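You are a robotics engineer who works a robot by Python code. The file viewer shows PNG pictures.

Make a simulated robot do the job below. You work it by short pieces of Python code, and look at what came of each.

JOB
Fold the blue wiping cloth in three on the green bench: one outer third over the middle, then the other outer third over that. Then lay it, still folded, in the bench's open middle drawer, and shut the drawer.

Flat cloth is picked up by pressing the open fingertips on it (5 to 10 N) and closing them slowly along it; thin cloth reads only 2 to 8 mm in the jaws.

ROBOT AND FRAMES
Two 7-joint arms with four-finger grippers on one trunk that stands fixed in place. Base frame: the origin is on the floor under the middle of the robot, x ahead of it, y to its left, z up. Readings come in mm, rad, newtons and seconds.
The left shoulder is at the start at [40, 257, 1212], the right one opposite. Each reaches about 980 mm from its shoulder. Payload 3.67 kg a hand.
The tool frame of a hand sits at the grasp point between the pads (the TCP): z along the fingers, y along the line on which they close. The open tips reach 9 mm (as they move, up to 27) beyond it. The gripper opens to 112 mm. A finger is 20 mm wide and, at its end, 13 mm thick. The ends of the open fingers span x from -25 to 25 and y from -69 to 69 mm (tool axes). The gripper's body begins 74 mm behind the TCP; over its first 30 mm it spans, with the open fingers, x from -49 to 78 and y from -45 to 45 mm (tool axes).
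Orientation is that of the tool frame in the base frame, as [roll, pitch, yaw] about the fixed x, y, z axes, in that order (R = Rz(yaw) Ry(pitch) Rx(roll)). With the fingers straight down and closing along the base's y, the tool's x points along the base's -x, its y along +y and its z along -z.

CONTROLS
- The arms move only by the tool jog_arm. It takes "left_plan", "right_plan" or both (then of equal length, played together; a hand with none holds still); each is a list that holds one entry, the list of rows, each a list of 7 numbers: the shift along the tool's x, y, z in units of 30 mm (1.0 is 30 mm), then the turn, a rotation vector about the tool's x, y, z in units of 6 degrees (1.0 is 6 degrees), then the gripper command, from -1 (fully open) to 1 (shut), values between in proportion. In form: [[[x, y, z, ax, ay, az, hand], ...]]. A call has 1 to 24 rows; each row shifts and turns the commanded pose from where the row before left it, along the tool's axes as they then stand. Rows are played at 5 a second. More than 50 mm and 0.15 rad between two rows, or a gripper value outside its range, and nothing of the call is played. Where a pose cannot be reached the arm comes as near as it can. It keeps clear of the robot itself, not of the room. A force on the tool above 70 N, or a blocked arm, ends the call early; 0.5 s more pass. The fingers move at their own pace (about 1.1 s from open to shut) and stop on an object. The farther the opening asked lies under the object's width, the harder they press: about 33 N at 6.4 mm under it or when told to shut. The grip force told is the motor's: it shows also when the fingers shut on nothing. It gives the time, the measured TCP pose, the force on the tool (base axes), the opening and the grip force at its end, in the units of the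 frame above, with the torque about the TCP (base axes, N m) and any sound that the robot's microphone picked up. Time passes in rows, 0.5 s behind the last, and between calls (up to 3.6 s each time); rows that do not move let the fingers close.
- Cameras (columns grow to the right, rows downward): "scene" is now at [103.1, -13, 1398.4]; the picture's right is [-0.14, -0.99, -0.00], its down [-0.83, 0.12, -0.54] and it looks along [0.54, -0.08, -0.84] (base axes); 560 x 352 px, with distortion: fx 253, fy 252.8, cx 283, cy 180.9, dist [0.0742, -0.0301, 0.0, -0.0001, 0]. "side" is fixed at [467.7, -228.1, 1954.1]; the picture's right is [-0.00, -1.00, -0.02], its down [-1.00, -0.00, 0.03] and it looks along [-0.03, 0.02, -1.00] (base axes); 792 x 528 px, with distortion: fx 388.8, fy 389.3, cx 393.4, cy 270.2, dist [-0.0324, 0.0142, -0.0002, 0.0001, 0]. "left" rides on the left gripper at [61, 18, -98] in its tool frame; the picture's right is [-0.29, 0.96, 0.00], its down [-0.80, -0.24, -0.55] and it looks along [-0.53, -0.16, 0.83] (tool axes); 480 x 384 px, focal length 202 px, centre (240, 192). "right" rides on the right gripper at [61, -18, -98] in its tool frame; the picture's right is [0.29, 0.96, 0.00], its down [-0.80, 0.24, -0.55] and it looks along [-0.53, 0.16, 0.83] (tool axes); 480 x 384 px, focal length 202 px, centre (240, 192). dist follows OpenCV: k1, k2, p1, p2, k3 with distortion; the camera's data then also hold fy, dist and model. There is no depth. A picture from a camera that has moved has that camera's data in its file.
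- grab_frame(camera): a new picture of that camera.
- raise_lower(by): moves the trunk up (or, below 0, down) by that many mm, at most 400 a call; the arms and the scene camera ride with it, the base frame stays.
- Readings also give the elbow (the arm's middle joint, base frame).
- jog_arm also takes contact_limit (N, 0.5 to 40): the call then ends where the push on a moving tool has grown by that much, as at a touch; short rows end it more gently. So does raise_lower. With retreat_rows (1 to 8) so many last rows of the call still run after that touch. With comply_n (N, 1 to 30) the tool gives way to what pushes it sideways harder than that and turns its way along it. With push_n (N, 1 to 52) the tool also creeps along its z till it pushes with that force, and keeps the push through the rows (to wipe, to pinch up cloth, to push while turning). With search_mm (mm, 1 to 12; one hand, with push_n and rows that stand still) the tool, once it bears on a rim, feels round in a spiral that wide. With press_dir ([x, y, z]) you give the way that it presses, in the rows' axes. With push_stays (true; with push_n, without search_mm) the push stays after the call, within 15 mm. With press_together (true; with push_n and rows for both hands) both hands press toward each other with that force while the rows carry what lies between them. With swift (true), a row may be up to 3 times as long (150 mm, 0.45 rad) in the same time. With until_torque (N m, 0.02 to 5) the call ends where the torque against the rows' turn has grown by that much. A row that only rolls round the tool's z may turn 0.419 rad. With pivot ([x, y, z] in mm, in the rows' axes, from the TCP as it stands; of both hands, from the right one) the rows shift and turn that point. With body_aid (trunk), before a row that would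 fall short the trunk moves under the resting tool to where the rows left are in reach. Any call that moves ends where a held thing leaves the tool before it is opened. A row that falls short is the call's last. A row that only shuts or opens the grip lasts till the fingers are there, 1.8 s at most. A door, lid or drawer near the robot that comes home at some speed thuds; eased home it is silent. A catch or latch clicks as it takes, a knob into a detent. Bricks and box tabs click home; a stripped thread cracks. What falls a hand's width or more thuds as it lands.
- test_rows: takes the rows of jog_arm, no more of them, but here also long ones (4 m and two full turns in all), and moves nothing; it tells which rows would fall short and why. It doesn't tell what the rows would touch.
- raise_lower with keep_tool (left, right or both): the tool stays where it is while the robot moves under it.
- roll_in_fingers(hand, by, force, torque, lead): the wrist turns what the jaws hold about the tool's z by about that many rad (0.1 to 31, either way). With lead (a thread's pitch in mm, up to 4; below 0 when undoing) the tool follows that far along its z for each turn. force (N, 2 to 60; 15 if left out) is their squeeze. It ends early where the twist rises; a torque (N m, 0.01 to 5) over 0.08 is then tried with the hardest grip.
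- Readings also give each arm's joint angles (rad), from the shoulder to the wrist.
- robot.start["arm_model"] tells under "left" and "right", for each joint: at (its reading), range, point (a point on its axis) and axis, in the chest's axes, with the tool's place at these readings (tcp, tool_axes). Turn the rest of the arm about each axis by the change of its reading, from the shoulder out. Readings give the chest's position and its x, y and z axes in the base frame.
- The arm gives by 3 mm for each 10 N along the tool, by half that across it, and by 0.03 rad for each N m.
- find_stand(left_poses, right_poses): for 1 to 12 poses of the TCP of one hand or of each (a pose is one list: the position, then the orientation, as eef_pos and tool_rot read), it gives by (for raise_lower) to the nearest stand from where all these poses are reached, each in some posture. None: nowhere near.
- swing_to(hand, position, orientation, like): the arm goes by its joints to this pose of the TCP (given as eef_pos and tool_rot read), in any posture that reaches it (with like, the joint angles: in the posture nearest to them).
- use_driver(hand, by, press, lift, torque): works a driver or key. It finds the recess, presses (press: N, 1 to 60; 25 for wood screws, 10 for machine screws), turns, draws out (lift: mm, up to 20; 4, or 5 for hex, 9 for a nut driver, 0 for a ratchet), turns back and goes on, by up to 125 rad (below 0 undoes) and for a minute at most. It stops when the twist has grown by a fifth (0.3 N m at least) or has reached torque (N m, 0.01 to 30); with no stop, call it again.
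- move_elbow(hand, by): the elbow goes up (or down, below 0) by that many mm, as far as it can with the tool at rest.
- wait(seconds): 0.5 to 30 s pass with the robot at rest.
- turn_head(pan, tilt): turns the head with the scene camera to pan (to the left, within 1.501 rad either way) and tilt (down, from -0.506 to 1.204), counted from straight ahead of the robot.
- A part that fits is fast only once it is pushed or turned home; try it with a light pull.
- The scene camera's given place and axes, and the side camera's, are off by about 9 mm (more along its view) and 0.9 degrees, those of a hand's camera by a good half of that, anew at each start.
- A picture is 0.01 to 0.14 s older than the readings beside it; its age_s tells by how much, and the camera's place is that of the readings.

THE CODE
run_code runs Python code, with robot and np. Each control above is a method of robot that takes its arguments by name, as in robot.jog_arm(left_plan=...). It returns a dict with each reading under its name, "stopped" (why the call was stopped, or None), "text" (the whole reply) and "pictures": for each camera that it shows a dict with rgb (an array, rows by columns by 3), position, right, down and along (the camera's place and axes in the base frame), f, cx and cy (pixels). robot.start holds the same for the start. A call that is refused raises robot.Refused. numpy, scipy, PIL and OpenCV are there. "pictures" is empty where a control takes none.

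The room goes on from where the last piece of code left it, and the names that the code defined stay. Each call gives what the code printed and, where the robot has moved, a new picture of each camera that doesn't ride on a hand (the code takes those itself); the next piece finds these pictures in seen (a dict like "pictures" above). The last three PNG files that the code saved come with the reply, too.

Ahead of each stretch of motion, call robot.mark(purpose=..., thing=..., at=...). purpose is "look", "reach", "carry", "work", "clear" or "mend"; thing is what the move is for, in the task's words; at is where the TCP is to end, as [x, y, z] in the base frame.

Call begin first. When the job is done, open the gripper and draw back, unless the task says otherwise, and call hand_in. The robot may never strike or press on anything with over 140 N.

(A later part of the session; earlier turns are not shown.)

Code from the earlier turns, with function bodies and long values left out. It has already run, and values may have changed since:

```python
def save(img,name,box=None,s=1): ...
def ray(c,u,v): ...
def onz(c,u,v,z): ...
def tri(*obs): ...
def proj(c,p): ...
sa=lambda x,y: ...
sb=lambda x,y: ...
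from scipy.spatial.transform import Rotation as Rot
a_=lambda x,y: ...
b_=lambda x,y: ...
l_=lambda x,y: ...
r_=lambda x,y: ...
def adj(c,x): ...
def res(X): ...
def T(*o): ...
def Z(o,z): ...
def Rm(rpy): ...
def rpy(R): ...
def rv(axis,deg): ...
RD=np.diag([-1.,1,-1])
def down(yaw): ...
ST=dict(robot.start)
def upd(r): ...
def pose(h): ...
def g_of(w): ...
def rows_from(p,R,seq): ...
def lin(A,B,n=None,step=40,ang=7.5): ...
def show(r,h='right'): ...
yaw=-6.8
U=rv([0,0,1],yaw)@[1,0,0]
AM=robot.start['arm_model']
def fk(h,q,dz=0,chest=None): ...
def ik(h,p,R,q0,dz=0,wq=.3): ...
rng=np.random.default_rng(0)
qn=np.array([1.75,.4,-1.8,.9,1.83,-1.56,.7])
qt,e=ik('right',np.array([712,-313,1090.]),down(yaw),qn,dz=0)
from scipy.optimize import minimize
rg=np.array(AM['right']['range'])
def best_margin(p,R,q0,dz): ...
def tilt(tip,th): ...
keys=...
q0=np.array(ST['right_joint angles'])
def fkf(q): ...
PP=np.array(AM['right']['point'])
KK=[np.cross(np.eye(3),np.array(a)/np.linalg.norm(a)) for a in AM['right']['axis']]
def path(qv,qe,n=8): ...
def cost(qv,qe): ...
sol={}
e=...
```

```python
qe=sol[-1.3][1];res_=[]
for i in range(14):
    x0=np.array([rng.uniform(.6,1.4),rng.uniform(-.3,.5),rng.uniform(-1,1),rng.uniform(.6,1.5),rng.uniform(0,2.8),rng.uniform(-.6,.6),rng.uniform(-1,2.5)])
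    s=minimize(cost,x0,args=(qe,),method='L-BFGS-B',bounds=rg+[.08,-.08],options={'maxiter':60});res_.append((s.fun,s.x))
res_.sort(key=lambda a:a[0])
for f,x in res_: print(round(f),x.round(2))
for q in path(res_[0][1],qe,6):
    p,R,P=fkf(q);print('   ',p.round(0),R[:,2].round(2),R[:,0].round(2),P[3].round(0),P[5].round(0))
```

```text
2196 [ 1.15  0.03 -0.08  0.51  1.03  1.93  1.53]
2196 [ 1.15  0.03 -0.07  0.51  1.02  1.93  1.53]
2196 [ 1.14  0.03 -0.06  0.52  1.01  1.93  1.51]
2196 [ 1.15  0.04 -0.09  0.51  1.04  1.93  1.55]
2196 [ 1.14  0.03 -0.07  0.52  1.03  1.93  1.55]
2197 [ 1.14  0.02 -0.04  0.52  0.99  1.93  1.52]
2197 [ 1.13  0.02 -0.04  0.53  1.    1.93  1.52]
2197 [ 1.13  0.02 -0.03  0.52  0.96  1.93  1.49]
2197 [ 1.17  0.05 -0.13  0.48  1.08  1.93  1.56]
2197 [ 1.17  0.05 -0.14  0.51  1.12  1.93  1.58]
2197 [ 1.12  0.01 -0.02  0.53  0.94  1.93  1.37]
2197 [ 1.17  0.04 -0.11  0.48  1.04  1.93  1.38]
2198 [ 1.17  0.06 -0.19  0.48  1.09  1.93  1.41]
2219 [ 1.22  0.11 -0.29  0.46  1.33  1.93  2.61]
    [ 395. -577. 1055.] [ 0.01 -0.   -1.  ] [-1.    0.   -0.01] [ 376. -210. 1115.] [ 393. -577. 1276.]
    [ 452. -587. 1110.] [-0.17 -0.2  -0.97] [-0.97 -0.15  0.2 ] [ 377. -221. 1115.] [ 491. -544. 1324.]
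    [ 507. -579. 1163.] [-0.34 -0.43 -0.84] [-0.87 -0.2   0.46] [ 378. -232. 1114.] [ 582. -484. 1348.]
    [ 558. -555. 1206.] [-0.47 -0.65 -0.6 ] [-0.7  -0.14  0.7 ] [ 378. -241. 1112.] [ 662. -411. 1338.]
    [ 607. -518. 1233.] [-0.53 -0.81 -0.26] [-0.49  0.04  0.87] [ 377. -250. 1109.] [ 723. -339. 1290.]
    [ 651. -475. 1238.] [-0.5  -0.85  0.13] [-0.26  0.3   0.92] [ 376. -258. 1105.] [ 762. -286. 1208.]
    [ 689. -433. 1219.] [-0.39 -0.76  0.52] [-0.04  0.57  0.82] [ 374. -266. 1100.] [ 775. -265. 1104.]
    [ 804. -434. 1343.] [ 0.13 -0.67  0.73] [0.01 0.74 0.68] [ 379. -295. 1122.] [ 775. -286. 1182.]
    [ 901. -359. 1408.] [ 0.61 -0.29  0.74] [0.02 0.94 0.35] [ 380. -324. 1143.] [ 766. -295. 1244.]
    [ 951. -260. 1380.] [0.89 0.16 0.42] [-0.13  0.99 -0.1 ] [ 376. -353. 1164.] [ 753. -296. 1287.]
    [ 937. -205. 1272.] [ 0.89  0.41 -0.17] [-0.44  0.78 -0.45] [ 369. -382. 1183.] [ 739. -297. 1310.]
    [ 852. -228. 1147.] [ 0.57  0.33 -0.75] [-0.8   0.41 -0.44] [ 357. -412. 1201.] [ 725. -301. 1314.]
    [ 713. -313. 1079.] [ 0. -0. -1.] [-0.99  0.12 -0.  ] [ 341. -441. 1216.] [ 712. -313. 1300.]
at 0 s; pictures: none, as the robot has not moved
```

```python
bd=rg+[.08,-.08];bd[5]=[-.4,.4];res2=[]
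for i in range(6):
    x0=np.array([rng.uniform(.6,1.4),rng.uniform(-.3,.5),rng.uniform(-1,1),rng.uniform(.6,1.5),rng.uniform(0,2.7),rng.uniform(-.3,.3),rng.uniform(-1,2.5)])
    s=minimize(cost,x0,args=(qe,),method='L-BFGS-B',bounds=bd,options={'maxiter':60});res2.append((s.fun,s.x))
res2.sort(key=lambda a:a[0])
for f,x in res2: print(round(f),x.round(2))
for q in path(res2[0][1],qe,6):
    p,R,P=fkf(q);print('   ',p.round(0),R[:,2].round(2),R[:,0].round(2),P[3].round(0),P[5].round(0))
```

```text
2644 [ 1.55 -0.07 -0.85  0.11  2.1   0.4   1.7 ]
2644 [ 1.55 -0.07 -0.85  0.11  2.1   0.4   1.7 ]
2644 [ 1.55 -0.07 -0.85  0.11  2.1   0.4   1.71]
2648 [ 1.54 -0.08 -0.85  0.11  2.04  0.4   1.13]
2679 [ 1.55 -0.1  -0.77  0.11  2.1   0.4  -0.02]
2930 [ 0.62 -0.32  0.19  1.71 -1.71  0.4   2.02]
    [ 395. -577. 1055.] [ 0.01 -0.   -1.  ] [-1.    0.   -0.01] [ 376. -210. 1115.] [ 393. -577. 1276.]
    [ 546. -607. 1199.] [ 0.13 -0.49 -0.86] [-0.95 -0.32  0.03] [ 383. -213. 1141.] [ 517. -497. 1390.]
    [ 690. -540. 1350.] [ 0.36 -0.79 -0.5 ] [-0.83 -0.52  0.23] [ 387. -214. 1165.] [ 611. -366. 1461.]
    [ 808. -405. 1444.] [ 0.58 -0.81 -0.09] [-0.67 -0.54  0.5 ] [ 389. -212. 1186.] [ 678. -226. 1464.]
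    [ 898. -265. 1445.] [ 0.77 -0.61  0.2 ] [-0.51 -0.39  0.77] [ 390. -210. 1204.] [ 729. -129. 1402.]
    [ 964. -191. 1369.] [ 0.89 -0.37  0.27] [-0.33 -0.12  0.94] [ 390. -209. 1218.] [ 767. -109. 1310.]
    [1000. -224. 1274.] [ 0.96 -0.23  0.18] [-0.14  0.19  0.97] [ 389. -210. 1229.] [ 789. -173. 1233.]
    [1006. -178. 1305.] [0.98 0.14 0.17] [-0.21  0.53  0.82] [ 393. -249. 1227.] [ 789. -208. 1268.]
    [ 983. -142. 1291.] [ 0.9   0.43 -0.01] [-0.36  0.77  0.52] [ 391. -289. 1225.] [ 783. -238. 1294.]
    [ 938. -135. 1241.] [ 0.76  0.57 -0.31] [-0.55  0.82  0.17] [ 385. -329. 1223.] [ 771. -262. 1310.]
    [ 877. -164. 1174.] [ 0.55  0.53 -0.64] [-0.75  0.66 -0.1 ] [ 375. -368. 1220.] [ 755. -282. 1316.]
    [ 800. -229. 1113.] [ 0.3   0.31 -0.9 ] [-0.91  0.38 -0.17] [ 360. -405. 1218.] [ 735. -298. 1313.]
    [ 713. -313. 1079.] [ 0. -0. -1.] [-0.99  0.12 -0.  ] [ 341. -441. 1216.] [ 712. -313. 1300.]
at 0 s; pictures: none, as the robot has not moved
```

```python
def dev(p):
    a,b=p[0],p[-1];t=np.clip((p-a)@(b-a)/((b-a)@(b-a)),0,1);return np.linalg.norm(p-a-t[:,None]*(b-a),axis=1)
def cost2(qv,qe,rep=False):
    F=[fkf(q) for q in path(qv,qe)];p=np.array([f[0] for f in F]);w=np.array([f[2][5] for f in F]);e=np.array([f[2][3] for f in F])
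    Ls=lambda a:np.linalg.norm(np.diff(a,axis=0),axis=1).sum()
    ang=sum(np.arccos(np.clip((np.trace(a[1].T@b[1])-1)/2,-1,1)) for a,b in zip(F,F[1:]))
    d1,d2=dev(p[:9]),dev(p[8:])
    if rep: return np.round([Ls(p),ang,d1.max(),d2.max(),p[:,1].min(),p[:,2].min()],1)
    return Ls(p)+.3*Ls(w)+.1*Ls(e)+80*ang+5*np.maximum(0,-600-p[:,1]).sum()+5*np.maximum(0,990-p[:,2]).sum()+5*np.maximum(0,np.r_[d1,d2]-175).sum()
bd=rg+[.08,-.08];R3=[]
for q3 in(-1.3,-1.0):
  qe=sol[q3][1]
  for i in range(6):
    x0=np.array([rng.uniform(.6,1.4),rng.uniform(-.3,.5),rng.uniform(-1,1),rng.uniform(.6,1.5),rng.uniform(-1.5,2.7),rng.uniform(-1,.5),rng.uniform(-1,2.5)])
    s=minimize(cost2,x0,args=(qe,),method='L-BFGS-B',bounds=bd,options={'maxiter':80});R3.append((s.fun,s.x,qe))
R3.sort(key=lambda a:a[0])
for f,x,qe in R3: print(round(f),x.round(2),qe[2].round(2),cost2(x,qe,True))
for q in path(R3[0][1],R3[0][2],6):
    p,R,P=fkf(q);print('   ',p.round(0),R[:,2].round(2),R[:,0].round(2),P[3].round(0),P[5].round(0))
```

```text
2047 [ 1.21 -0.06  0.01  0.21  0.66  1.42  1.42] -0.99 [1200.5    6.3  144.5  175.  -600.  1054.5]
2048 [ 1.23 -0.02 -0.09  0.17  0.76  1.41  1.47] -0.99 [1198.9    6.3  146.1  175.  -600.  1054.5]
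2049 [ 1.21 -0.07  0.05  0.25  0.63  1.41  1.21] -0.99 [1206.3    6.3  142.8  175.  -600.  1054.5]
2055 [ 1.27  0.01 -0.18  0.13  0.83  1.41  1.07] -0.99 [1203.1    6.3  146.2  175.  -600.  1054.5]
2066 [ 1.28 -0.07  0.1   0.16  0.69  1.4   0.67] -0.99 [1213.     6.4  133.3  175.  -599.  1054.5]
2109 [ 1.24  0.03 -0.33  0.19  0.86  1.39  1.53] -1.29 [1248.5    6.3  163.3  175.  -600.  1054.5]
2109 [ 1.24  0.03 -0.35  0.18  0.89  1.39  1.54] -1.29 [1247.4    6.3  163.7  174.9 -600.  1054.5]
2110 [ 1.23  0.01 -0.29  0.19  0.82  1.4   1.39] -1.29 [1248.5    6.3  163.2  175.  -600.  1054.5]
2110 [ 1.25  0.04 -0.34  0.17  0.85  1.4   1.32] -1.29 [1247.4    6.3  162.6  175.  -600.  1054.5]
2118 [ 1.22  0.   -0.26  0.2   0.78  1.41  0.91] -1.29 [1250.4    6.4  163.   175.  -599.9 1054.5]
2118 [ 1.25 -0.03 -0.25  0.18  0.86  1.39  1.53] -1.29 [1258.     6.3  156.7  175.  -596.2 1054.5]
3524 [ 1.7  -0.32  0.61  1.26 -2.78 -0.16  2.51] -0.99 [1884.     7.7  220.3  175.  -639.4 1054.5]
    [ 395. -577. 1055.] [ 0.01 -0.   -1.  ] [-1.    0.   -0.01] [ 376. -210. 1115.] [ 393. -577. 1276.]
    [ 462. -598. 1109.] [-0.22 -0.27 -0.94] [-0.94 -0.18  0.28] [ 378. -217. 1118.] [ 511. -538. 1316.]
    [ 535. -596. 1171.] [-0.37 -0.58 -0.72] [-0.77 -0.23  0.59] [ 379. -222. 1120.] [ 617. -467. 1330.]
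    [ 613. -566. 1228.] [-0.4  -0.85 -0.36] [-0.52 -0.11  0.85] [ 380. -227. 1122.] [ 701. -379. 1307.]
    [ 696. -508. 1262.] [-0.28 -0.96  0.08] [-0.24  0.15  0.96] [ 380. -231. 1123.] [ 757. -296. 1243.]
    [ 774. -430. 1254.] [-0.03 -0.87  0.49] [0.02 0.49 0.87] [ 381. -235. 1122.] [ 781. -237. 1146.]
    [ 836. -353. 1194.] [ 0.29 -0.61  0.73] [0.19 0.79 0.58] [ 380. -238. 1121.] [ 771. -217. 1032.]
    [ 925. -364. 1253.] [ 0.64 -0.41  0.65] [0.21 0.9  0.37] [ 383. -270. 1131.] [ 783. -273. 1109.]
    [ 979. -336. 1276.] [ 0.89 -0.13  0.43] [0.11 0.99 0.06] [ 383. -302. 1141.] [ 782. -308. 1181.]
    [ 988. -291. 1253.] [0.99 0.15 0.06] [-0.13  0.96 -0.26] [ 379. -333. 1151.] [ 770. -325. 1240.]
    [ 943. -260. 1191.] [ 0.86  0.3  -0.41] [-0.48  0.75 -0.46] [ 372. -365. 1160.] [ 752. -327. 1281.]
    [ 846. -267. 1119.] [ 0.51  0.25 -0.82] [-0.82  0.42 -0.39] [ 362. -396. 1169.] [ 733. -321. 1301.]
    [ 713. -313. 1079.] [ 0. -0. -1.] [-0.99  0.12 -0.  ] [ 348. -427. 1177.] [ 712. -313. 1300.]
at 0 s; pictures: none, as the robot has not moved
```

```python
def track(seq,q,dz=0):
    Q=[]
    for p,R,w in seq:
        q,e=ik('right',np.array(p)+[-5,0,4],R,q,dz,wq=3);Q.append(np.r_[q,e])
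    return np.array(Q)
def leg(qa,qb,n=12):
    F=[fkf(qa+(qb-qa)*t) for t in np.linspace(0,1,n+1)];p=np.array([f[0] for f in F])
    ang=sum(np.arccos(np.clip((np.trace(a[1].T@b[1])-1)/2,-1,1)) for a,b in zip(F,F[1:]))
    return np.round([np.linalg.norm(np.diff(p,axis=0),axis=1).sum(),ang,dev(p).max(),p[:,1].min(),p[:,1].max(),p[:,2].min()],1)
def aim(d,R0=RD):
    d=np.array(d,float);d/=np.linalg.norm(d);ax=np.cross(R0[:,2],d);return rv(ax,np.degrees(np.arccos(R0[:,2]@d)))@R0
for W in([765,-300,1080],[745,-300,1010],[775,-300,1160]):
  for d in([.85,-.45,-.2],[.85,-.45,.1],[.9,-.25,0],[.9,-.25,.3]):
    R=aim(d);p=np.array(W)+222*R[:,2]
    Q=track(lin((*pose('right'),112),(p,R,44)),q0)
    print(W,d,p.round(0),Q[-1].round(2),Q[:,7].max().round(1),leg(Q[-1,:7],sol[-1.0][1]),leg(Q[-1,:7],sol[-1.3][1])[2])
```

```text
[765, -300, 1080] [0.85, -0.45, -0.2] [ 957. -402. 1035.] [ 1.27 -0.31  1.25  0.74  1.59  0.17  3.   11.79] 11.8 [1058.6    5.6  421.9 -445.3 -175.3 1045.8] 482.9
[765, -300, 1080] [0.85, -0.45, 0.1] [ 960. -403. 1103.] [ 1.36 -0.28  1.47  0.65  2.21 -0.27  2.18  0.2 ] 0.3 [1107.9    5.3  433.  -472.5 -176.4 1078.8] 499.1
[765, -300, 1080] [0.9, -0.25, 0] [ 979. -359. 1080.] [ 1.17 -0.2   0.84  0.64  2.74  0.03  2.44  0.08] 0.1 [1012.     5.5  387.  -394.5 -129.1 1078.8] 439.5
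[765, -300, 1080] [0.9, -0.25, 0.3] [ 969. -357. 1148.] [ 1.12 -0.14  0.62  0.65  2.68 -0.24  2.71  0.1 ] 11.6 [ 842.3    5.2  321.7 -356.5 -122.  1078.8] 370.5
[745, -300, 1010] [0.85, -0.45, -0.2] [ 937. -402.  965.] [ 1.19 -0.33  1.3   0.79  1.59  0.06  3.   13.03] 13.0 [1065.3    5.6  402.8 -441.2 -169.8  976.5] 457.4
[745, -300, 1010] [0.85, -0.45, 0.1] [ 940. -403. 1033.] [ 1.18 -0.29  1.25  0.69  2.38 -0.29  2.24  0.11] 0.1 [1056.7    5.2  405.8 -438.4 -150.  1042. ] 459.9
[745, -300, 1010] [0.9, -0.25, 0] [ 959. -359. 1010.] [ 1.02 -0.18  0.69  0.69  2.72 -0.02  2.62  0.09] 2.2 [ 940.8    5.4  354.6 -375.5 -117.6 1019.1] 399.3
[745, -300, 1010] [0.9, -0.25, 0.3] [ 949. -357. 1078.] [ 0.99 -0.14  0.56  0.69  2.75 -0.31  2.73  0.09] 19.7 [ 818.3    5.1  320.  -356.6 -109.7 1078.8] 365.0
[775, -300, 1160] [0.85, -0.45, -0.2] [ 967. -402. 1115.] [ 1.37 -0.29  1.19  0.71  1.61  0.28  3.    7.4 ] 7.4 [1056.1    5.6  411.7 -448.1 -178.6 1078.8] 480.7
[775, -300, 1160] [0.85, -0.45, 0.1] [ 970. -403. 1183.] [ 1.51 -0.28  1.58  0.64  2.22 -0.21  2.02  0.38] 0.4 [1185.3    5.4  442.5 -502.3 -182.7 1078.8] 515.8
[775, -300, 1160] [0.9, -0.25, 0] [ 989. -359. 1160.] [ 1.31 -0.22  0.94  0.64  2.48  0.11  2.58  0.15] 0.1 [1030.4    5.6  382.2 -406.2 -142.1 1078.8] 441.4
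[775, -300, 1160] [0.9, -0.25, 0.3] [ 979. -357. 1228.] [ 1.23 -0.14  0.62  0.64  2.73 -0.14  2.63  0.09] 4.4 [ 885.7    5.2  316.7 -363.4 -122.  1078.8] 366.1
at 0 s; pictures: none, as the robot has not moved
```

```python
qstart=np.array(ST['right_joint angles'])
bd=rg+[.08,-.08];bd[3,0]=.5
qe=sol[-1.0][1]
for P1,d in(([400,-577,1047],[1e-4,0,-1]),([520,-500,1050],[1e-4,0,-1]),([680,-500,1050],[.5,-.3,-.8]),([800,-500,1050],[.75,-.45,-.5])):
    R=aim(d);Q=track(lin((*pose('right'),112),(P1,R,44)),qstart);q0=Q[-1,:7];o=[]
    for i in range(5):
        x0=np.array([rng.uniform(.6,1.4),rng.uniform(-.3,.5),rng.uniform(-1,1),rng.uniform(.6,1.5),rng.uniform(-1,2.7),rng.uniform(-1.5,.5),rng.uniform(-1,2.5)])
        s=minimize(cost2,x0,args=(qe,),method='L-BFGS-B',bounds=bd,options={'maxiter':80});o.append((s.fun,s.x))
    o.sort(key=lambda a:a[0]);print(P1,q0.round(2))
    for f,x in o[:3]: print('   ',round(f),x.round(2),cost2(x,qe,True))
q0=qstart
```

```text
[400, -577, 1047] [ 1.25 -0.22  1.15  1.93  1.76  2.    1.54]
    2068 [ 1.07 -0.19  0.18  0.5   0.41  1.34  1.3 ] [1226.7    6.3  148.   175.  -600.  1053.7]
    2069 [ 1.08 -0.2   0.25  0.5   0.32  1.34  1.22] [1232.     6.3  145.5  175.  -600.  1053.7]
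    2072 [ 1.12 -0.22  0.33  0.5   0.29  1.32  1.33] [1240.8    6.3  139.4  175.  -600.3 1053.7]
[520, -500, 1050] [ 1.29 -0.37  1.11  1.73  1.79  1.96  1.89]
    1862 [1.03 0.03 0.11 0.5  0.5  1.08 1.71] [1074.1    6.3  163.5  175.  -581.4 1057.1]
    1862 [1.02 0.05 0.1  0.5  0.5  1.07 1.44] [1075.9    6.3  166.8  175.  -585.1 1057.1]
    1863 [0.97 0.01 0.1  0.54 0.48 1.08 1.37] [1065.1    6.3  166.4  175.  -579.  1057.1]
[680, -500, 1050] [ 1.06 -0.4   0.89  1.67  2.3   1.46  2.19]
    1572 [ 0.92  0.36  0.32  0.5   2.3  -1.39  1.51] [ 814.3    5.8  175.    97.  -588.4 1057.9]
    1610 [1.04 0.02 0.13 0.5  0.7  0.79 1.79] [ 865.9    6.3  101.3  175.  -541.4 1057.9]
    1626 [ 0.9   0.12 -0.05  0.56  0.64  0.9   1.35] [ 831.9    6.4  117.8  175.  -552.2 1057.9]
[800, -500, 1050] [ 1.01 -0.37  0.86  1.43  2.45  0.88  2.32]
    1338 [ 0.98  0.23  0.58  0.5   1.76 -1.61  1.4 ] [ 643.2    5.5  167.    85.6 -552.4 1058.5]
    1338 [ 0.98  0.23  0.58  0.5   1.76 -1.61  1.4 ] [ 643.2    5.5  167.    85.6 -552.4 1058.5]
    1385 [ 0.98  0.11 -0.01  0.5   0.75  0.77  2.92] [ 668.3    6.1   57.4  175.  -509.9 1058.5]
at 0 s; pictures: none, as the robot has not moved
```

```python
qv=np.array([1.07,-0.19,0.18,0.5,0.41,1.34,1.3])
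for q in path(qv,qe,4):
    p,R,P=fkf(q);print('   ',p.round(0),R[:,2].round(2),P[3].round(0),P[5].round(0))
robot.mark(purpose='clear',thing='left hand, out of the way to the blue wiping cloth',at=[490,140,1079])
sl=lin((*pose('left'),112),([490,140,1079],pose('left')[1],112),n=7)
r=upd(robot.jog_arm(left_plan=[rows_from(*pose('left'),sl)],right_plan=[[[0,0,0,0,0,0,g_of(44)]]*7]));show(r,'left')
off=np.array([5.4,-.5,-4.3])
robot.mark(purpose='reach',thing='right edge of the blue wiping cloth',at=[717,-313,1071])
p,R,_=fk('right',qv)
r=upd(robot.swing_to(hand='right',position=(p+off*[0,1,1]).tolist(),orientation=rpy(R),like=qv.tolist()));show(r)
print(leg(np.array(ST['right_joint angles']),qe))
r=upd(robot.swing_to(hand='right',position=[717,-313,1071],orientation=rpy(down(yaw)),like=qe.tolist()));show(r)
```

```text
[ 395. -577. 1055.] [ 0.01 -0.   -1.  ] [ 376. -210. 1115.] [ 393. -577. 1276.]
    [ 467. -600. 1119.] [-0.37 -0.41 -0.83] [ 373. -209. 1107.] [ 550. -510. 1304.]
    [ 571. -571. 1205.] [-0.48 -0.82 -0.33] [ 370. -206. 1098.] [ 676. -391. 1277.]
    [ 702. -462. 1259.] [-0.21 -0.92  0.33] [ 365. -202. 1087.] [ 750. -259. 1186.]
    [ 819. -283. 1214.] [ 0.28 -0.57  0.77] [ 360. -197. 1076.] [ 757. -156. 1043.]
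    [ 939. -273. 1296.] [ 0.76 -0.19  0.62] [ 375. -254. 1100.] [ 771. -231. 1158.]
    [ 972. -220. 1271.] [0.97 0.23 0.11] [ 378. -313. 1127.] [ 758. -271. 1247.]
    [ 893. -220. 1158.] [ 0.71  0.32 -0.62] [ 369. -370. 1153.] [ 735. -292. 1296.]
    [ 713. -313. 1079.] [ 0. -0. -1.] [ 348. -427. 1177.] [ 712. -313. 1300.]
stopped: None t 2.7
  eef_pos [488.0, 142.2, 1080.5]
  tool_rot [3.139, -0.002, -3.141]
  ft_force [-0.6, 0.8, -0.1]
  wrist_torque [0.0, -0.01, -0.01]
  opening 112.0
  gripper_force 0.0
  elbow [288.4, 492.7, 1295.7]
  joint angles [1.916, 0.82, -1.723, 1.983, -1.318, 1.573, -1.997]
  | left joints allow a turn about the tool's z of: [0.873, -5.236]
  | right joints allow a turn about the tool's z of: [1.396, -4.538]
  | trunk travel left (down, up): [-333.0, 181.0]
  | chest position: [5.4, 1.4, 1209.8]
Traceback (most recent call last):
  File "code14", line 11, in <module>
    r=upd(robot.swing_to(hand='right',position=(p+off*[0,1,1]).tolist(),orientation=rpy(R),like=qv.tolist()));show(r)
          ~~~~~~~~~~~~~~^^^^^^^^^^^^^^^^^^^^^^^^^^^^^^^^^^^^^^^^^^^^^^^^^^^^^^^^^^^^^^^^^^^^^^^^^^^^^^^^^^^^
Refused: it found no way there; nothing moved
at 3 s; pictures: scene, side
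```

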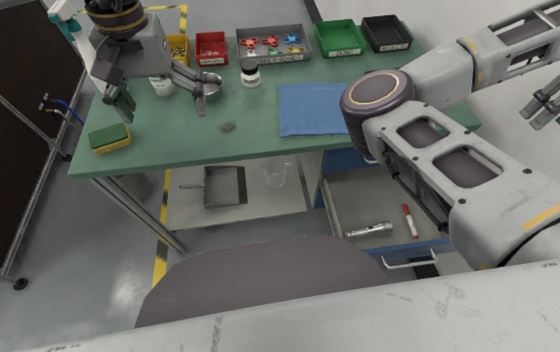

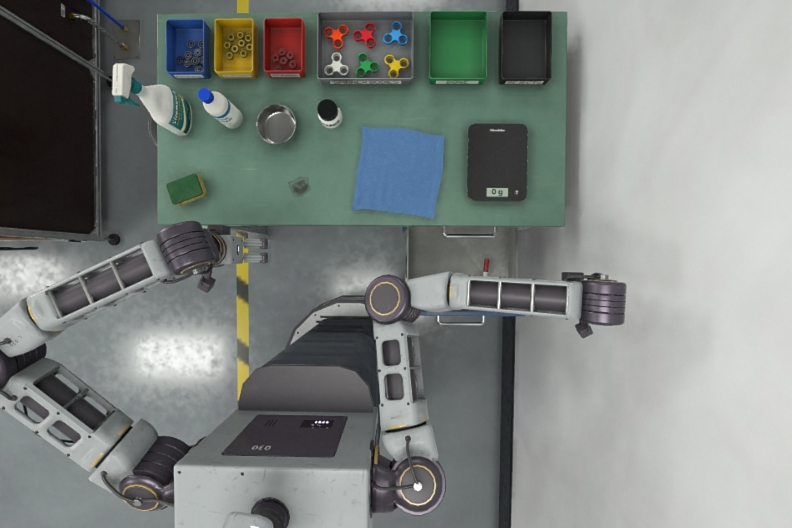

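```python
print(ST['right_joint angles'],ST['right_opening'])
def test(seq,h='right'):
    print(robot.test_rows(**{h+'_plan':[rows_from(*pose(h),seq)]})['text'])
test([([717,-313,1000],down(yaw),44),([717,-313,850],down(yaw),44),([738,-120,850],down(yaw),44)])
p,R,_=fk('right',qv)
test([(p,R,44)])
seq=[(*fk('right',q)[:2],44) for q in path(qv,qe,11)[1:]]
test(seq)
```

```text
[1.25, -0.216, 1.148, 1.934, 1.763, 2.004, 1.534] 44.1
right hand would fall short: row 3 (row 3: the arm would meet the robot's body; short by 84.0 mm and 0.0 rad; another posture of the arm reaches the last pose; with body_aid the robot looks for a place from which the rows are in reach)
every row is in reach
every row is in reach
at 3 s; pictures: scene, side
```

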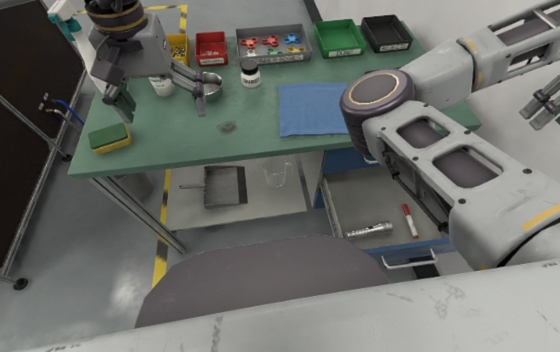

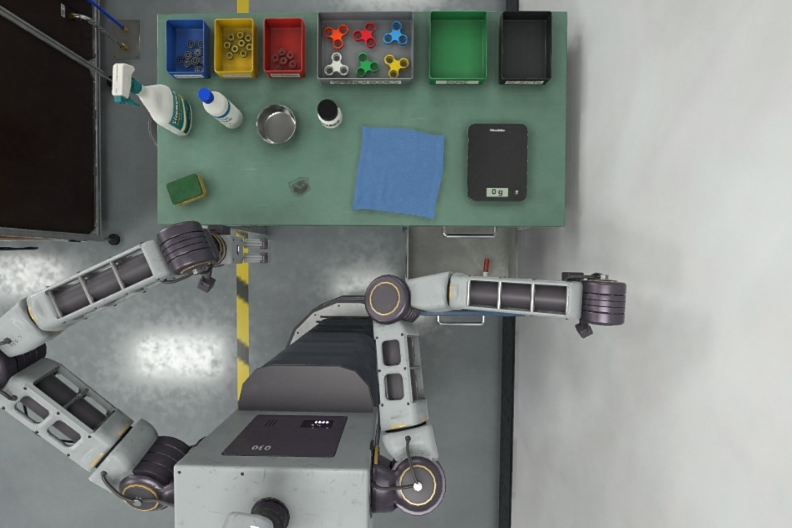

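```python
q0=np.array(ST['right_joint angles'])
bd=rg+[.15,-.15];bd[3,0]=.45;bd[1,0]=.05;o=[]
for i in range(6):
    x0=np.array([rng.uniform(.6,1.4),rng.uniform(.1,.5),rng.uniform(-1,1),rng.uniform(.6,1.5),rng.uniform(-1,2.6),rng.uniform(-1.5,.5),rng.uniform(-1,2.5)])
    s=minimize(cost2,x0,args=(qe,),method='L-BFGS-B',bounds=bd,options={'maxiter':80});o.append((s.fun,s.x))
o.sort(key=lambda a:a[0])
for f,x in o: print('   ',round(f),x.round(2),cost2(x,qe,True))
qv=o[0][1]
for q in path(qv,qe,4):
    p,R,P=fkf(q);print('   ',p.round(0),R[:,2].round(2),P[3].round(0),P[5].round(0))
c=cost2(qv,qe,True)
if c[4]>-610 and c[5]>1000 and max(c[2],c[3])<185:
    p,R,_=fk('right',qv)
    r=upd(robot.swing_to(hand='right',position=(p+off*[0,1,1]).tolist(),orientation=rpy(R),like=qv.tolist()));show(r)
    print(leg(np.array(ST['right_joint angles']),qe))
    r=upd(robot.swing_to(hand='right',position=[717,-313,1071],orientation=rpy(down(yaw)),like=qe.tolist()));show(r)
```

```text
2105 [ 1.12  0.05 -0.29  0.45  0.83  1.32  1.42] [1230.1    6.3  175.   175.  -608.8 1054.8]
    2105 [ 1.12  0.05 -0.29  0.45  0.82  1.33  1.41] [1229.2    6.3  175.   175.1 -608.8 1054.8]
    2105 [ 1.12  0.05 -0.29  0.45  0.81  1.33  1.42] [1229.8    6.3  175.   175.1 -608.7 1054.8]
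    2114 [ 1.1   0.05 -0.28  0.45  0.79  1.34  0.84] [1222.1    6.4  175.7  175.4 -608.5 1054.8]
    2473 [ 1.62  0.05 -0.52  0.45  2.66  0.69  2.64] [1605.6    6.6  175.   177.7 -607.  1054.8]
    3916 [ 1.47  0.05  0.38  1.29 -2.71 -0.28  0.38] [1817.     9.2  236.7  182.1 -653.  1054.8]
    [ 394. -573. 1055.] [ 0.01  0.   -1.  ] [ 376. -207. 1115.] [ 393. -574. 1276.]
    [ 487. -609. 1168.] [-0.27 -0.5  -0.83] [ 377. -224. 1113.] [ 546. -499. 1351.]
    [ 598. -571. 1279.] [-0.34 -0.9  -0.28] [ 377. -238. 1108.] [ 674. -372. 1341.]
    [ 724. -463. 1320.] [-0.13 -0.9   0.42] [ 374. -250. 1100.] [ 754. -264. 1228.]
    [ 834. -346. 1234.] [ 0.3  -0.48  0.83] [ 370. -262. 1088.] [ 769. -240. 1051.]
    [ 951. -303. 1274.] [ 0.8  -0.12  0.58] [ 374. -303. 1110.] [ 772. -278. 1145.]
    [ 974. -242. 1221.] [ 0.97  0.25 -0.  ] [ 372. -344. 1133.] [ 760. -297. 1221.]
    [ 885. -238. 1122.] [ 0.67  0.31 -0.68] [ 363. -384. 1155.] [ 738. -305. 1273.]
    [ 712. -309. 1078.] [ 0. -0. -1.] [ 347. -423. 1176.] [ 711. -309. 1299.]
Traceback (most recent call last):
  File "code16", line 15, in <module>
    r=upd(robot.swing_to(hand='right',position=(p+off*[0,1,1]).tolist(),orientation=rpy(R),like=qv.tolist()));show(r)
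          ~~~~~~~~~~~~~~^^^^^^^^^^^^^^^^^^^^^^^^^^^^^^^^^^^^^^^^^^^^^^^^^^^^^^^^^^^^^^^^^^^^^^^^^^^^^^^^^^^^
Refused: it found no way there; nothing moved
at 3 s; pictures: scene, side
```

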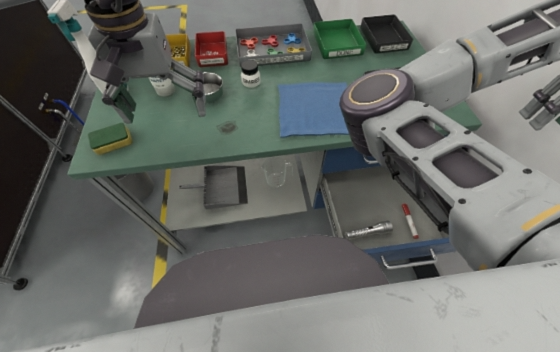

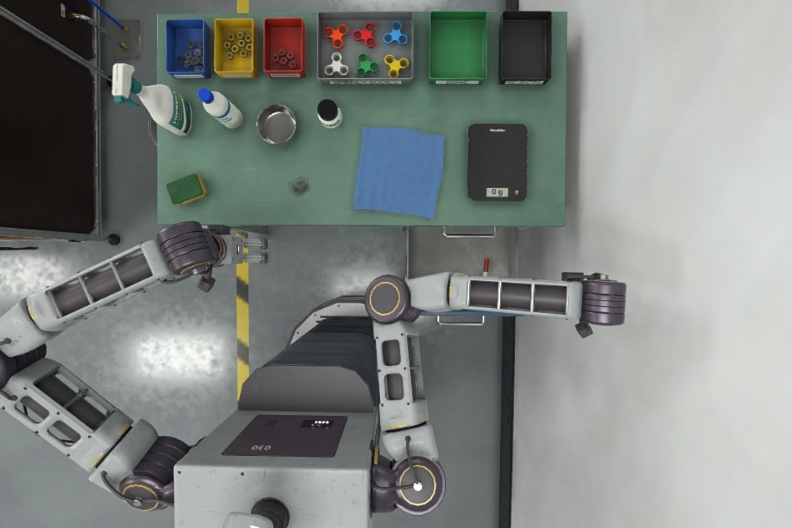

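```python
def tst(seq,h='right'):
    try: return robot.test_rows(**{h+'_plan':[rows_from(*pose(h),seq)]})['text']
    except robot.Refused as e: return 'REF '+str(e)
tail=[([717,-313,1000],down(yaw),44),([717,-313,850],down(yaw),44),([738,-120,850],down(yaw),44),([690,-60,900],down(yaw),44)]
seq=[(*fk('right',q)[:2],44) for q in path(qv,qe,8)[1:]]
print(tst(seq+tail))
for W in([770,-300,1130],[740,-300,1050]):
  for ds in([[1,-.3,0]],[[1,-.3,.4]],[[1,-.6,-.2],[1,-.2,.4],[1,.3,0]],[[1,-.6,0],[1,0,.6],[1,.4,0]],[[1,-.8,0],[1,-.4,.8],[1,.3,.2]]):
    seq=[(np.array(W)+222*aim(d)[:,2],aim(d),44) for d in ds]
    print(W,ds,tst(seq+tail)[:210])
```

```text
every row is in reach
[770, -300, 1130] [[1, -0.3, 0]] right hand would fall short: row 1, 2, 4, 5 (row 1: the arm would meet the robot's body; short by 169.0 mm and 0.419 rad; another posture of the arm reaches the last pose; with body_aid the robot looks for a pl
[770, -300, 1130] [[1, -0.3, 0.4]] right hand would fall short: row 1, 2, 3, 4, 5 (row 1: the arm would meet the robot's body; short by 303.0 mm and 0.925 rad; another posture of the arm reaches the last pose; with body_aid the robot looks for a
[770, -300, 1130] [[1, -0.6, -0.2], [1, -0.2, 0.4], [1, 0.3, 0]] right hand would fall short: row 1, 3, 4, 6, 7 (row 1: the arm would meet the robot's body; short by 155.0 mm and 0.367 rad; another posture of the arm reaches the last pose; with body_aid the robot looks for a
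[770, -300, 1130] [[1, -0.6, 0], [1, 0, 0.6], [1, 0.4, 0]] right hand would fall short: row 1, 2, 3, 6, 7 (row 1: the arm would meet the robot's body; short by 242.0 mm and 0.646 rad; another posture of the arm reaches the last pose; with body_aid the robot looks for a
[770, -300, 1130] [[1, -0.8, 0], [1, -0.4, 0.8], [1, 0.3, 0.2]] right hand would fall short: row 3, 4, 5, 6, 7 (row 3: joint 3, 7 at its end (1 is at the shoulder); short by 114.0 mm and 0.855 rad; another posture of the arm reaches the last pose; with body_aid the robot lo
[740, -300, 1050] [[1, -0.3, 0]] right hand would fall short: row 1, 2, 3, 4, 5 (row 1: the arm would meet the robot's body; short by 198.0 mm and 0.541 rad; another posture of the arm reaches the last pose; with body_aid the robot looks for a
[740, -300, 1050] [[1, -0.3, 0.4]] right hand would fall short: row 1, 2, 3, 4, 5 (row 1: the arm would meet the robot's body; short by 293.0 mm and 0.96 rad; another posture of the arm reaches the last pose; with body_aid the robot looks for a 
[740, -300, 1050] [[1, -0.6, -0.2], [1, -0.2, 0.4], [1, 0.3, 0]] right hand would fall short: row 1, 2, 3, 6, 7 (row 1: the arm would meet the robot's body; short by 208.0 mm and 0.524 rad; another posture of the arm reaches the last pose; with body_aid the robot looks for a
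[740, -300, 1050] [[1, -0.6, 0], [1, 0, 0.6], [1, 0.4, 0]] right hand would fall short: row 1, 2, 3, 6, 7 (row 1: the arm would meet the robot's body; short by 255.0 mm and 0.733 rad; another posture of the arm reaches the last pose; with body_aid the robot looks for a
[740, -300, 1050] [[1, -0.8, 0], [1, -0.4, 0.8], [1, 0.3, 0.2]] right hand would fall short: row 1, 2, 3, 4, 5, 6, 7 (row 1: the arm would meet the robot's body; short by 251.0 mm and 0.75 rad; another posture of the arm reaches the last pose; with body_aid the robot looks
at 3 s; pictures: scene, side
```

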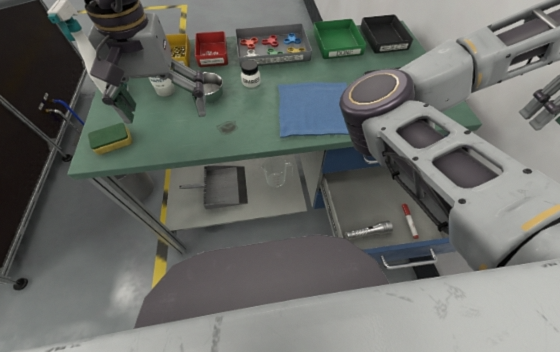

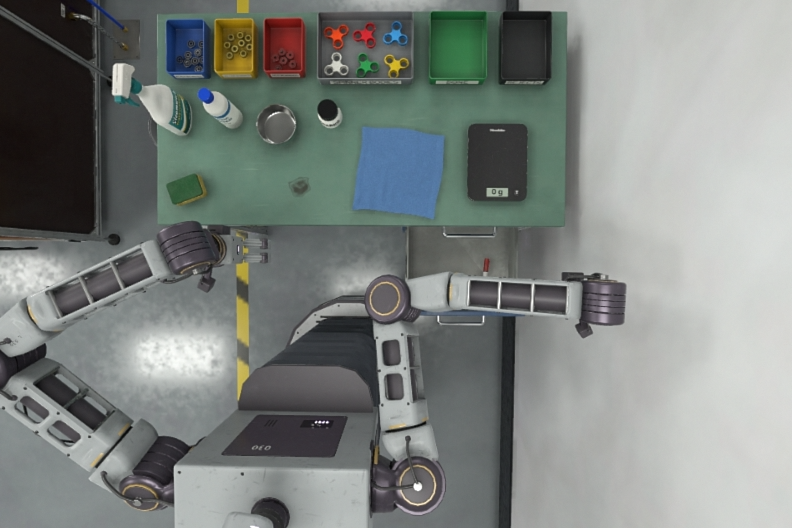

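```python
def bez(x,n=20):
    a,b=x[:7],x[7:];t=np.linspace(0,1,n+1)[:,None]
    return (1-t)**3*q0+3*t*(1-t)**2*a+3*t**2*(1-t)*b+t**3*qe
def cost3(x,wa,rep=False):
    Q=bez(x);F=[fkf(q) for q in Q];p=np.array([f[0] for f in F]);w=np.array([f[2][5] for f in F])
    Ls=lambda a:np.linalg.norm(np.diff(a,axis=0),axis=1).sum()
    ang=sum(np.arccos(np.clip((np.trace(a[1].T@b[1])-1)/2,-1,1)) for a,b in zip(F,F[1:]))
    if rep: return np.round([Ls(p),ang,p[:,1].min(),p[:,2].min(),Q[:,3].min()],2)
    return Ls(p)+.3*Ls(w)+wa*ang+20*Ls(Q)+5*np.maximum(0,-595-p[:,1]).sum()+5*np.maximum(0,1020-p[:,2]).sum()+2000*(np.maximum(0,-.216-Q[:,1]).sum()+np.maximum(0,.45-Q[:,3]).sum()+np.maximum(0,np.abs(Q[:,4:])-[2.5,2.005,2.6]).sum())
def resample(F,step=45,ang=.14):
    c=np.r_[0,np.cumsum([max(np.linalg.norm(a[0]-b[0])/step,Rot.from_matrix(a[1].T@b[1]).magnitude()/ang) for a,b in zip(F,F[1:])])]
    n=int(np.ceil(c[-1]));return [F[min(len(F)-1,int(np.searchsorted(c,c[-1]*i/n-1e-9)))] for i in range(1,n+1)]
CAND={}
for wa in(80,200,400):
    s=minimize(cost3,np.r_[qv,qv],args=(wa,),method='L-BFGS-B',options={'maxiter':120})
    Q=bez(s.x,800);F=[fk('right',q)[:2] for q in Q]
    d0=pose('right')[0]-F[0][0];d1=np.array([717,-313,1071])-F[-1][0]
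    F=[(p+d0+(d1-d0)*i/800,R,44) for i,(p,R) in enumerate(F)];F[-1]=(F[-1][0],down(yaw),44)
    seq=resample(F);CAND[wa]=seq
    print(wa,cost3(s.x,wa,True),len(seq),tst(seq[1::2][:20]+tail)[:200]);print(bez(s.x,6).round(2))
```

```text
80 [ 450.58    6.26 -576.9  1049.63    1.07] 45 right hand would fall short: row 4, 5, 6, 7, 8, 9, 10, 11, 12, 13, 14, 15, 16, 23, 24 (row 4: the arm would meet the robot's body; short by 8.0 mm and 0.192 rad; another posture of the arm reaches the
[[ 1.25 -0.22  1.15  1.93  1.76  2.    1.53]
 [ 0.43 -0.15  0.39  1.89  1.56  1.7   1.32]
 [ 0.03  0.07  0.12  1.92  1.38  1.03  1.17]
 [-0.    0.34  0.09  1.93  1.25  0.16  1.06]
 [ 0.25  0.58  0.06  1.84  1.17 -0.72  0.94]
 [ 0.74  0.69 -0.22  1.58  1.14 -1.47  0.76]
 [ 1.39  0.58 -0.99  1.07  1.19 -1.91  0.5 ]]
200 [ 453.61    6.26 -577.6  1050.18    1.07] 45 every row is in reach
[[ 1.25 -0.22  1.15  1.93  1.76  2.    1.53]
 [ 0.43 -0.15  0.39  1.91  1.59  1.69  1.31]
 [ 0.03  0.07  0.12  1.93  1.43  1.02  1.18]
 [-0.    0.34  0.09  1.93  1.29  0.15  1.08]
 [ 0.26  0.58  0.06  1.83  1.19 -0.74  0.97]
 [ 0.74  0.69 -0.22  1.57  1.16 -1.48  0.8 ]
 [ 1.39  0.58 -0.99  1.07  1.19 -1.91  0.5 ]]
400 [ 459.75    6.25 -579.41 1051.21    1.07] 45 right hand would fall short: row 4, 5, 6, 7, 8, 9, 10, 11, 12, 13, 14, 15, 16, 23, 24 (row 4: the arm would meet the robot's body; short by 11.0 mm and 0.227 rad; another posture of the arm reaches th
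[[ 1.25 -0.22  1.15  1.93  1.76  2.    1.53]
 [ 0.43 -0.15  0.39  1.94  1.65  1.67  1.34]
 [ 0.04  0.06  0.13  1.96  1.51  0.99  1.21]
 [ 0.01  0.33  0.1   1.93  1.36  0.13  1.11]
 [ 0.27  0.56  0.07  1.8   1.24 -0.75  0.99]
 [ 0.76  0.68 -0.21  1.54  1.18 -1.48  0.8 ]
 [ 1.39  0.58 -0.99  1.07  1.19 -1.91  0.5 ]]
at 3 s; pictures: scene, side
```

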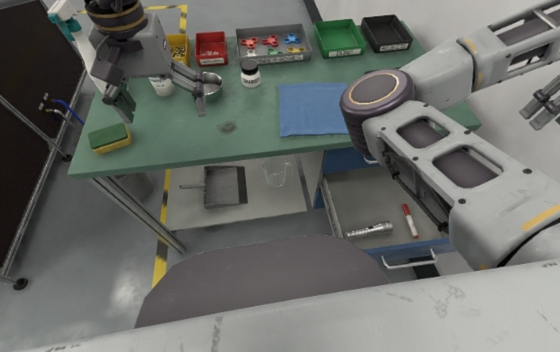

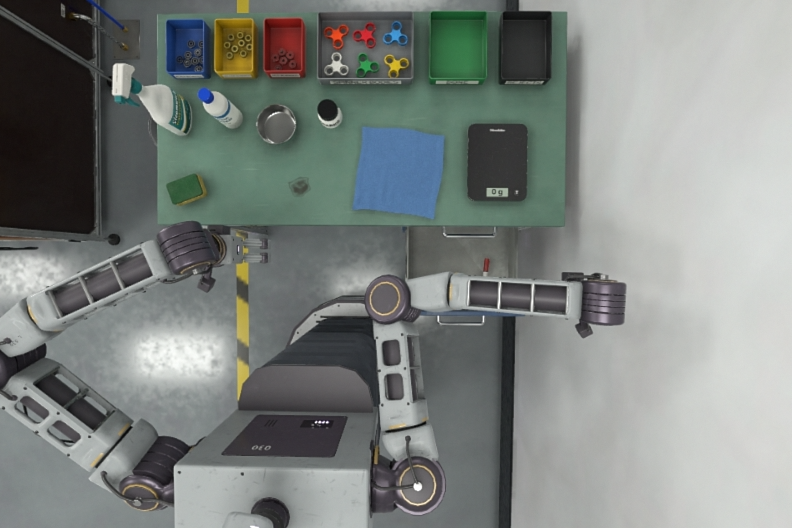

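```python
def cost4(x):
    Q=bez(x)
    return cost3(x,150)+2000*np.maximum(0,(-.216+.42*np.maximum(0,1.25-Q[:,0]))-Q[:,1]).sum()+2000*np.maximum(0,.25-Q[:,0]).sum()
s=minimize(cost4,np.r_[qv,qv],method='L-BFGS-B',options={'maxiter':150})
Q=bez(s.x,800);F=[fk('right',q)[:2] for q in Q]
d0=pose('right')[0]-F[0][0];d1=np.array([717,-313,1071])-F[-1][0]
F=[(p+d0+(d1-d0)*i/800,R,44) for i,(p,R) in enumerate(F)];F[-1]=(F[-1][0],down(yaw),44)
seq=resample(F,ang=.135)
print(cost3(s.x,150,True),len(seq),tst(seq[2::3]+tail)[:200],tst(seq[:24])[:200])
for q in bez(s.x,10):
    p,R,P=fkf(q);print(q.round(2),p.round(0),R[:,2].round(2),P[3].round(0),P[5].round(0))
rw=np.array(rows_from(*pose('right'),seq));print(np.linalg.norm(rw[:,:3],axis=1).max()*30,np.radians(np.linalg.norm(rw[:,3:6],axis=1).max()*6))
```

```text
[ 550.65    6.27 -595.02 1054.76    1.07] 47 right hand would fall short: row 13, 14, 15, 16, 17, 18, 19 (row 13: joint 3, 7 at its end (1 is at the shoulder); short by 2.0 mm and 0.122 rad; another posture of the arm reaches the last pose; with every row is in reach
[ 1.25 -0.22  1.15  1.93  1.76  2.    1.53] [ 394. -573. 1055.] [ 0.01  0.   -1.  ] [ 376. -207. 1115.] [ 393. -574. 1276.]
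[ 0.83 -0.01  0.5   1.65  1.63  1.97  1.47] [ 456. -595. 1112.] [-0.45 -0.62 -0.64] [ 318. -265.  995.] [ 556. -458. 1254.]
[0.53 0.22 0.06 1.53 1.55 1.81 1.41] [ 523. -571. 1110.] [-0.37 -0.93  0.06] [ 241. -332.  933.] [ 606. -366. 1096.]
[ 0.34  0.46 -0.23  1.51  1.5   1.54  1.33] [ 589. -533. 1092.] [ 0.08 -0.83  0.55] [ 178. -404.  923.] [ 572. -350.  969.]
[ 0.26  0.69 -0.39  1.56  1.47  1.17  1.25] [ 652. -481. 1078.] [ 0.55 -0.48  0.68] [ 142. -469.  951.] [ 531. -375.  927.]
[ 0.28  0.89 -0.48  1.64  1.45  0.73  1.16] [ 701. -418. 1073.] [ 0.84 -0.06  0.53] [ 132. -517.  995.] [ 514. -405.  955.]
[ 0.37  1.03 -0.51  1.71  1.44  0.24  1.06] [ 726. -363. 1072.] [0.93 0.28 0.22] [ 138. -546. 1040.] [ 519. -425. 1024.]
[ 0.54  1.09 -0.55  1.73  1.42 -0.29  0.95] [ 732. -337. 1071.] [ 0.88  0.44 -0.16] [ 156. -557. 1074.] [ 536. -433. 1107.]
[ 0.78  1.05 -0.61  1.66  1.38 -0.84  0.82] [ 728. -340. 1066.] [ 0.73  0.42 -0.54] [ 193. -549. 1094.] [ 566. -433. 1185.]
[ 1.06  0.89 -0.75  1.45  1.31 -1.38  0.67] [ 724. -341. 1058.] [ 0.44  0.29 -0.85] [ 261. -512. 1117.] [ 625. -406. 1246.]
[ 1.39  0.58 -0.99  1.07  1.19 -1.91  0.5 ] [ 712. -309. 1078.] [ 0. -0. -1.] [ 347. -423. 1176.] [ 711. -309. 1299.]
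19.25268265682377 0.14257671451727544
at 3 s; pictures: scene, side
```

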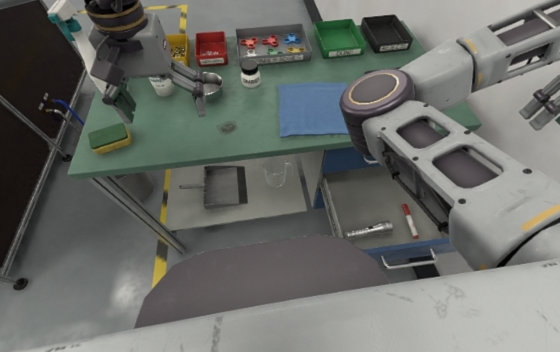

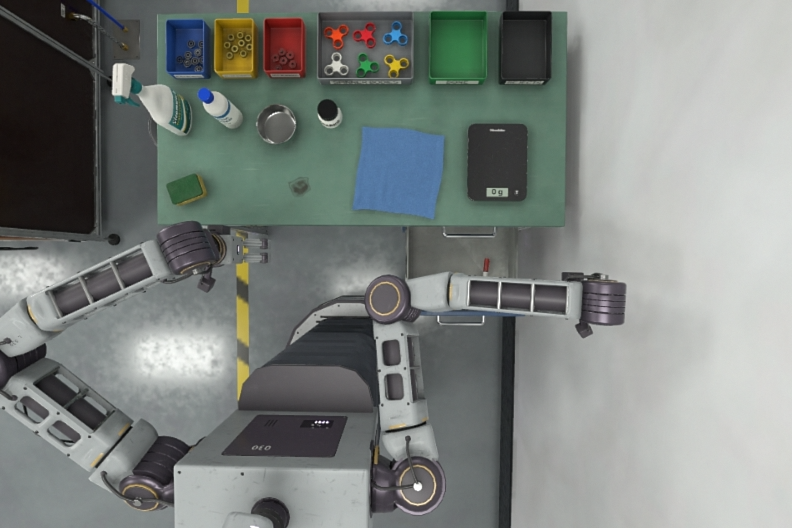

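```python
s1=[(p+np.array([0,0,45])*min(1,(i+1)/16),R,w) for i,(p,R,w) in enumerate(seq[:24])]
t=tst(s1);print(t)
if t.startswith('every'):
    robot.mark(purpose='reach',thing='right edge of the blue wiping cloth',at=[717,-313,1071])
    r=upd(robot.jog_arm(right_plan=[rows_from(*pose('right'),s1)]));show(r)
    qa=np.array(ST['right_joint angles'])
    for k in sol: print(k,leg(qa,sol[k][1]))
```

```text
every row is in reach
stopped: None t 8.0
  eef_pos [661.7, -480.1, 1117.0]
  tool_rot [0.65, -0.549, 1.515]
  ft_force [0.1, 0.5, 0.7]
  wrist_torque [-0.04, 0.02, -0.02]
  opening 44.1
  gripper_force 0.2
  elbow [136.2, -337.1, 880.8]
  joint angles [0.201, 0.223, 0.106, 1.642, 0.899, 0.665, 1.374]
  | right joints allow a turn about the tool's z of: [1.745, -2.618]
  | trunk travel left (down, up): [-333.0, 181.0]
  | chest position: [5.1, 1.2, 1210.2]
-1.8 [ 911.6    3.2  320.6 -476.7   -4.9 1033.4]
-1.3 [ 728.5    3.1  242.  -476.7  -96.1 1043. ]
-1.0 [ 640.8    3.1  205.7 -476.7 -145.9 1042.7]
at 8 s; pictures: scene, side
```

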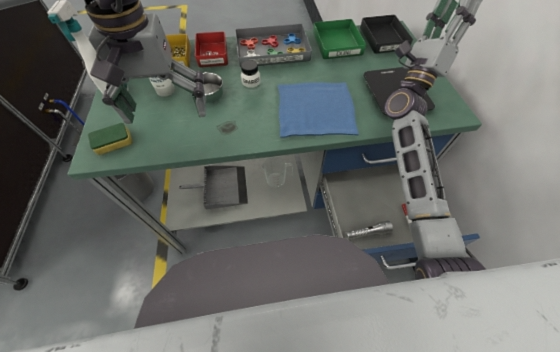

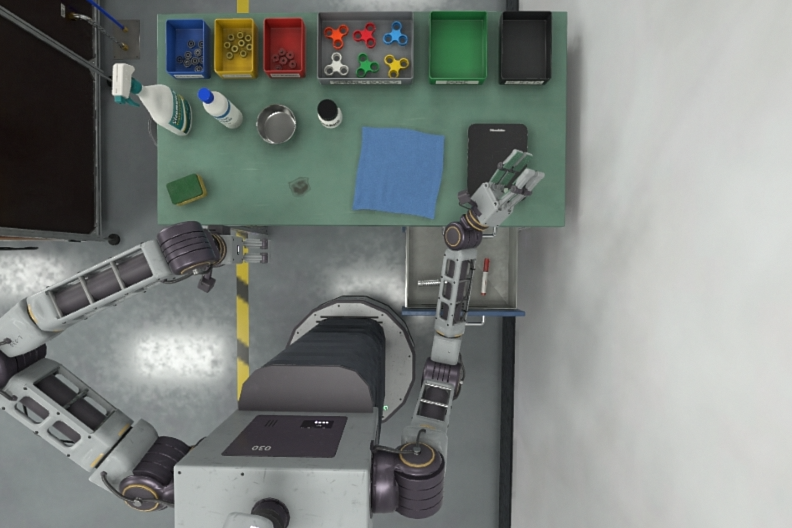

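```python
P1=dict(seen)
qq=sol[-1.0][1].copy();qq[2]=-.82;qq[4]-=.18;qq[0]-=.08
sol[-.85]=(None,ik('right',np.array([712,-311,1075.]),down(yaw),qq)[0]);print(sol[-.85][1],leg(qa,sol[-.85][1]))
for k in(-1.8,-1.3,-1.0,-.85):
    try:
        r=upd(robot.swing_to(hand='right',position=[717,-313,1071],orientation=rpy(down(yaw)),like=sol[k][1].tolist()));print(k);show(r);break
    except robot.Refused as e: print(k,e)
def grab(cam): return robot.grab_frame(camera=cam)['pictures'][cam]
H1=grab('right');save(H1['rgb'],'a.png',None,2.5)
```

```text
[ 1.323  0.53  -0.829  1.064  1.051 -1.971  0.463] [ 600.1    3.1  189.6 -476.7 -172.5 1040.4]
-1.8
stopped: None t 14.3
  eef_pos [717.8, -312.5, 1071.5]
  tool_rot [3.14, -0.004, 3.023]
  ft_force [0.5, 0.0, -0.7]
  wrist_torque [-0.02, 0.0, -0.02]
  opening 44.1
  gripper_force 0.1
  elbow [336.0, -444.8, 1265.4]
  joint angles [1.768, 0.653, -1.698, 1.073, 1.712, -1.637, 0.532]
  | trunk travel left (down, up): [-333.0, 181.0]
  | chest position: [5.9, 0.4, 1211.2]
at 14 s; pictures: scene, side, a.png
```

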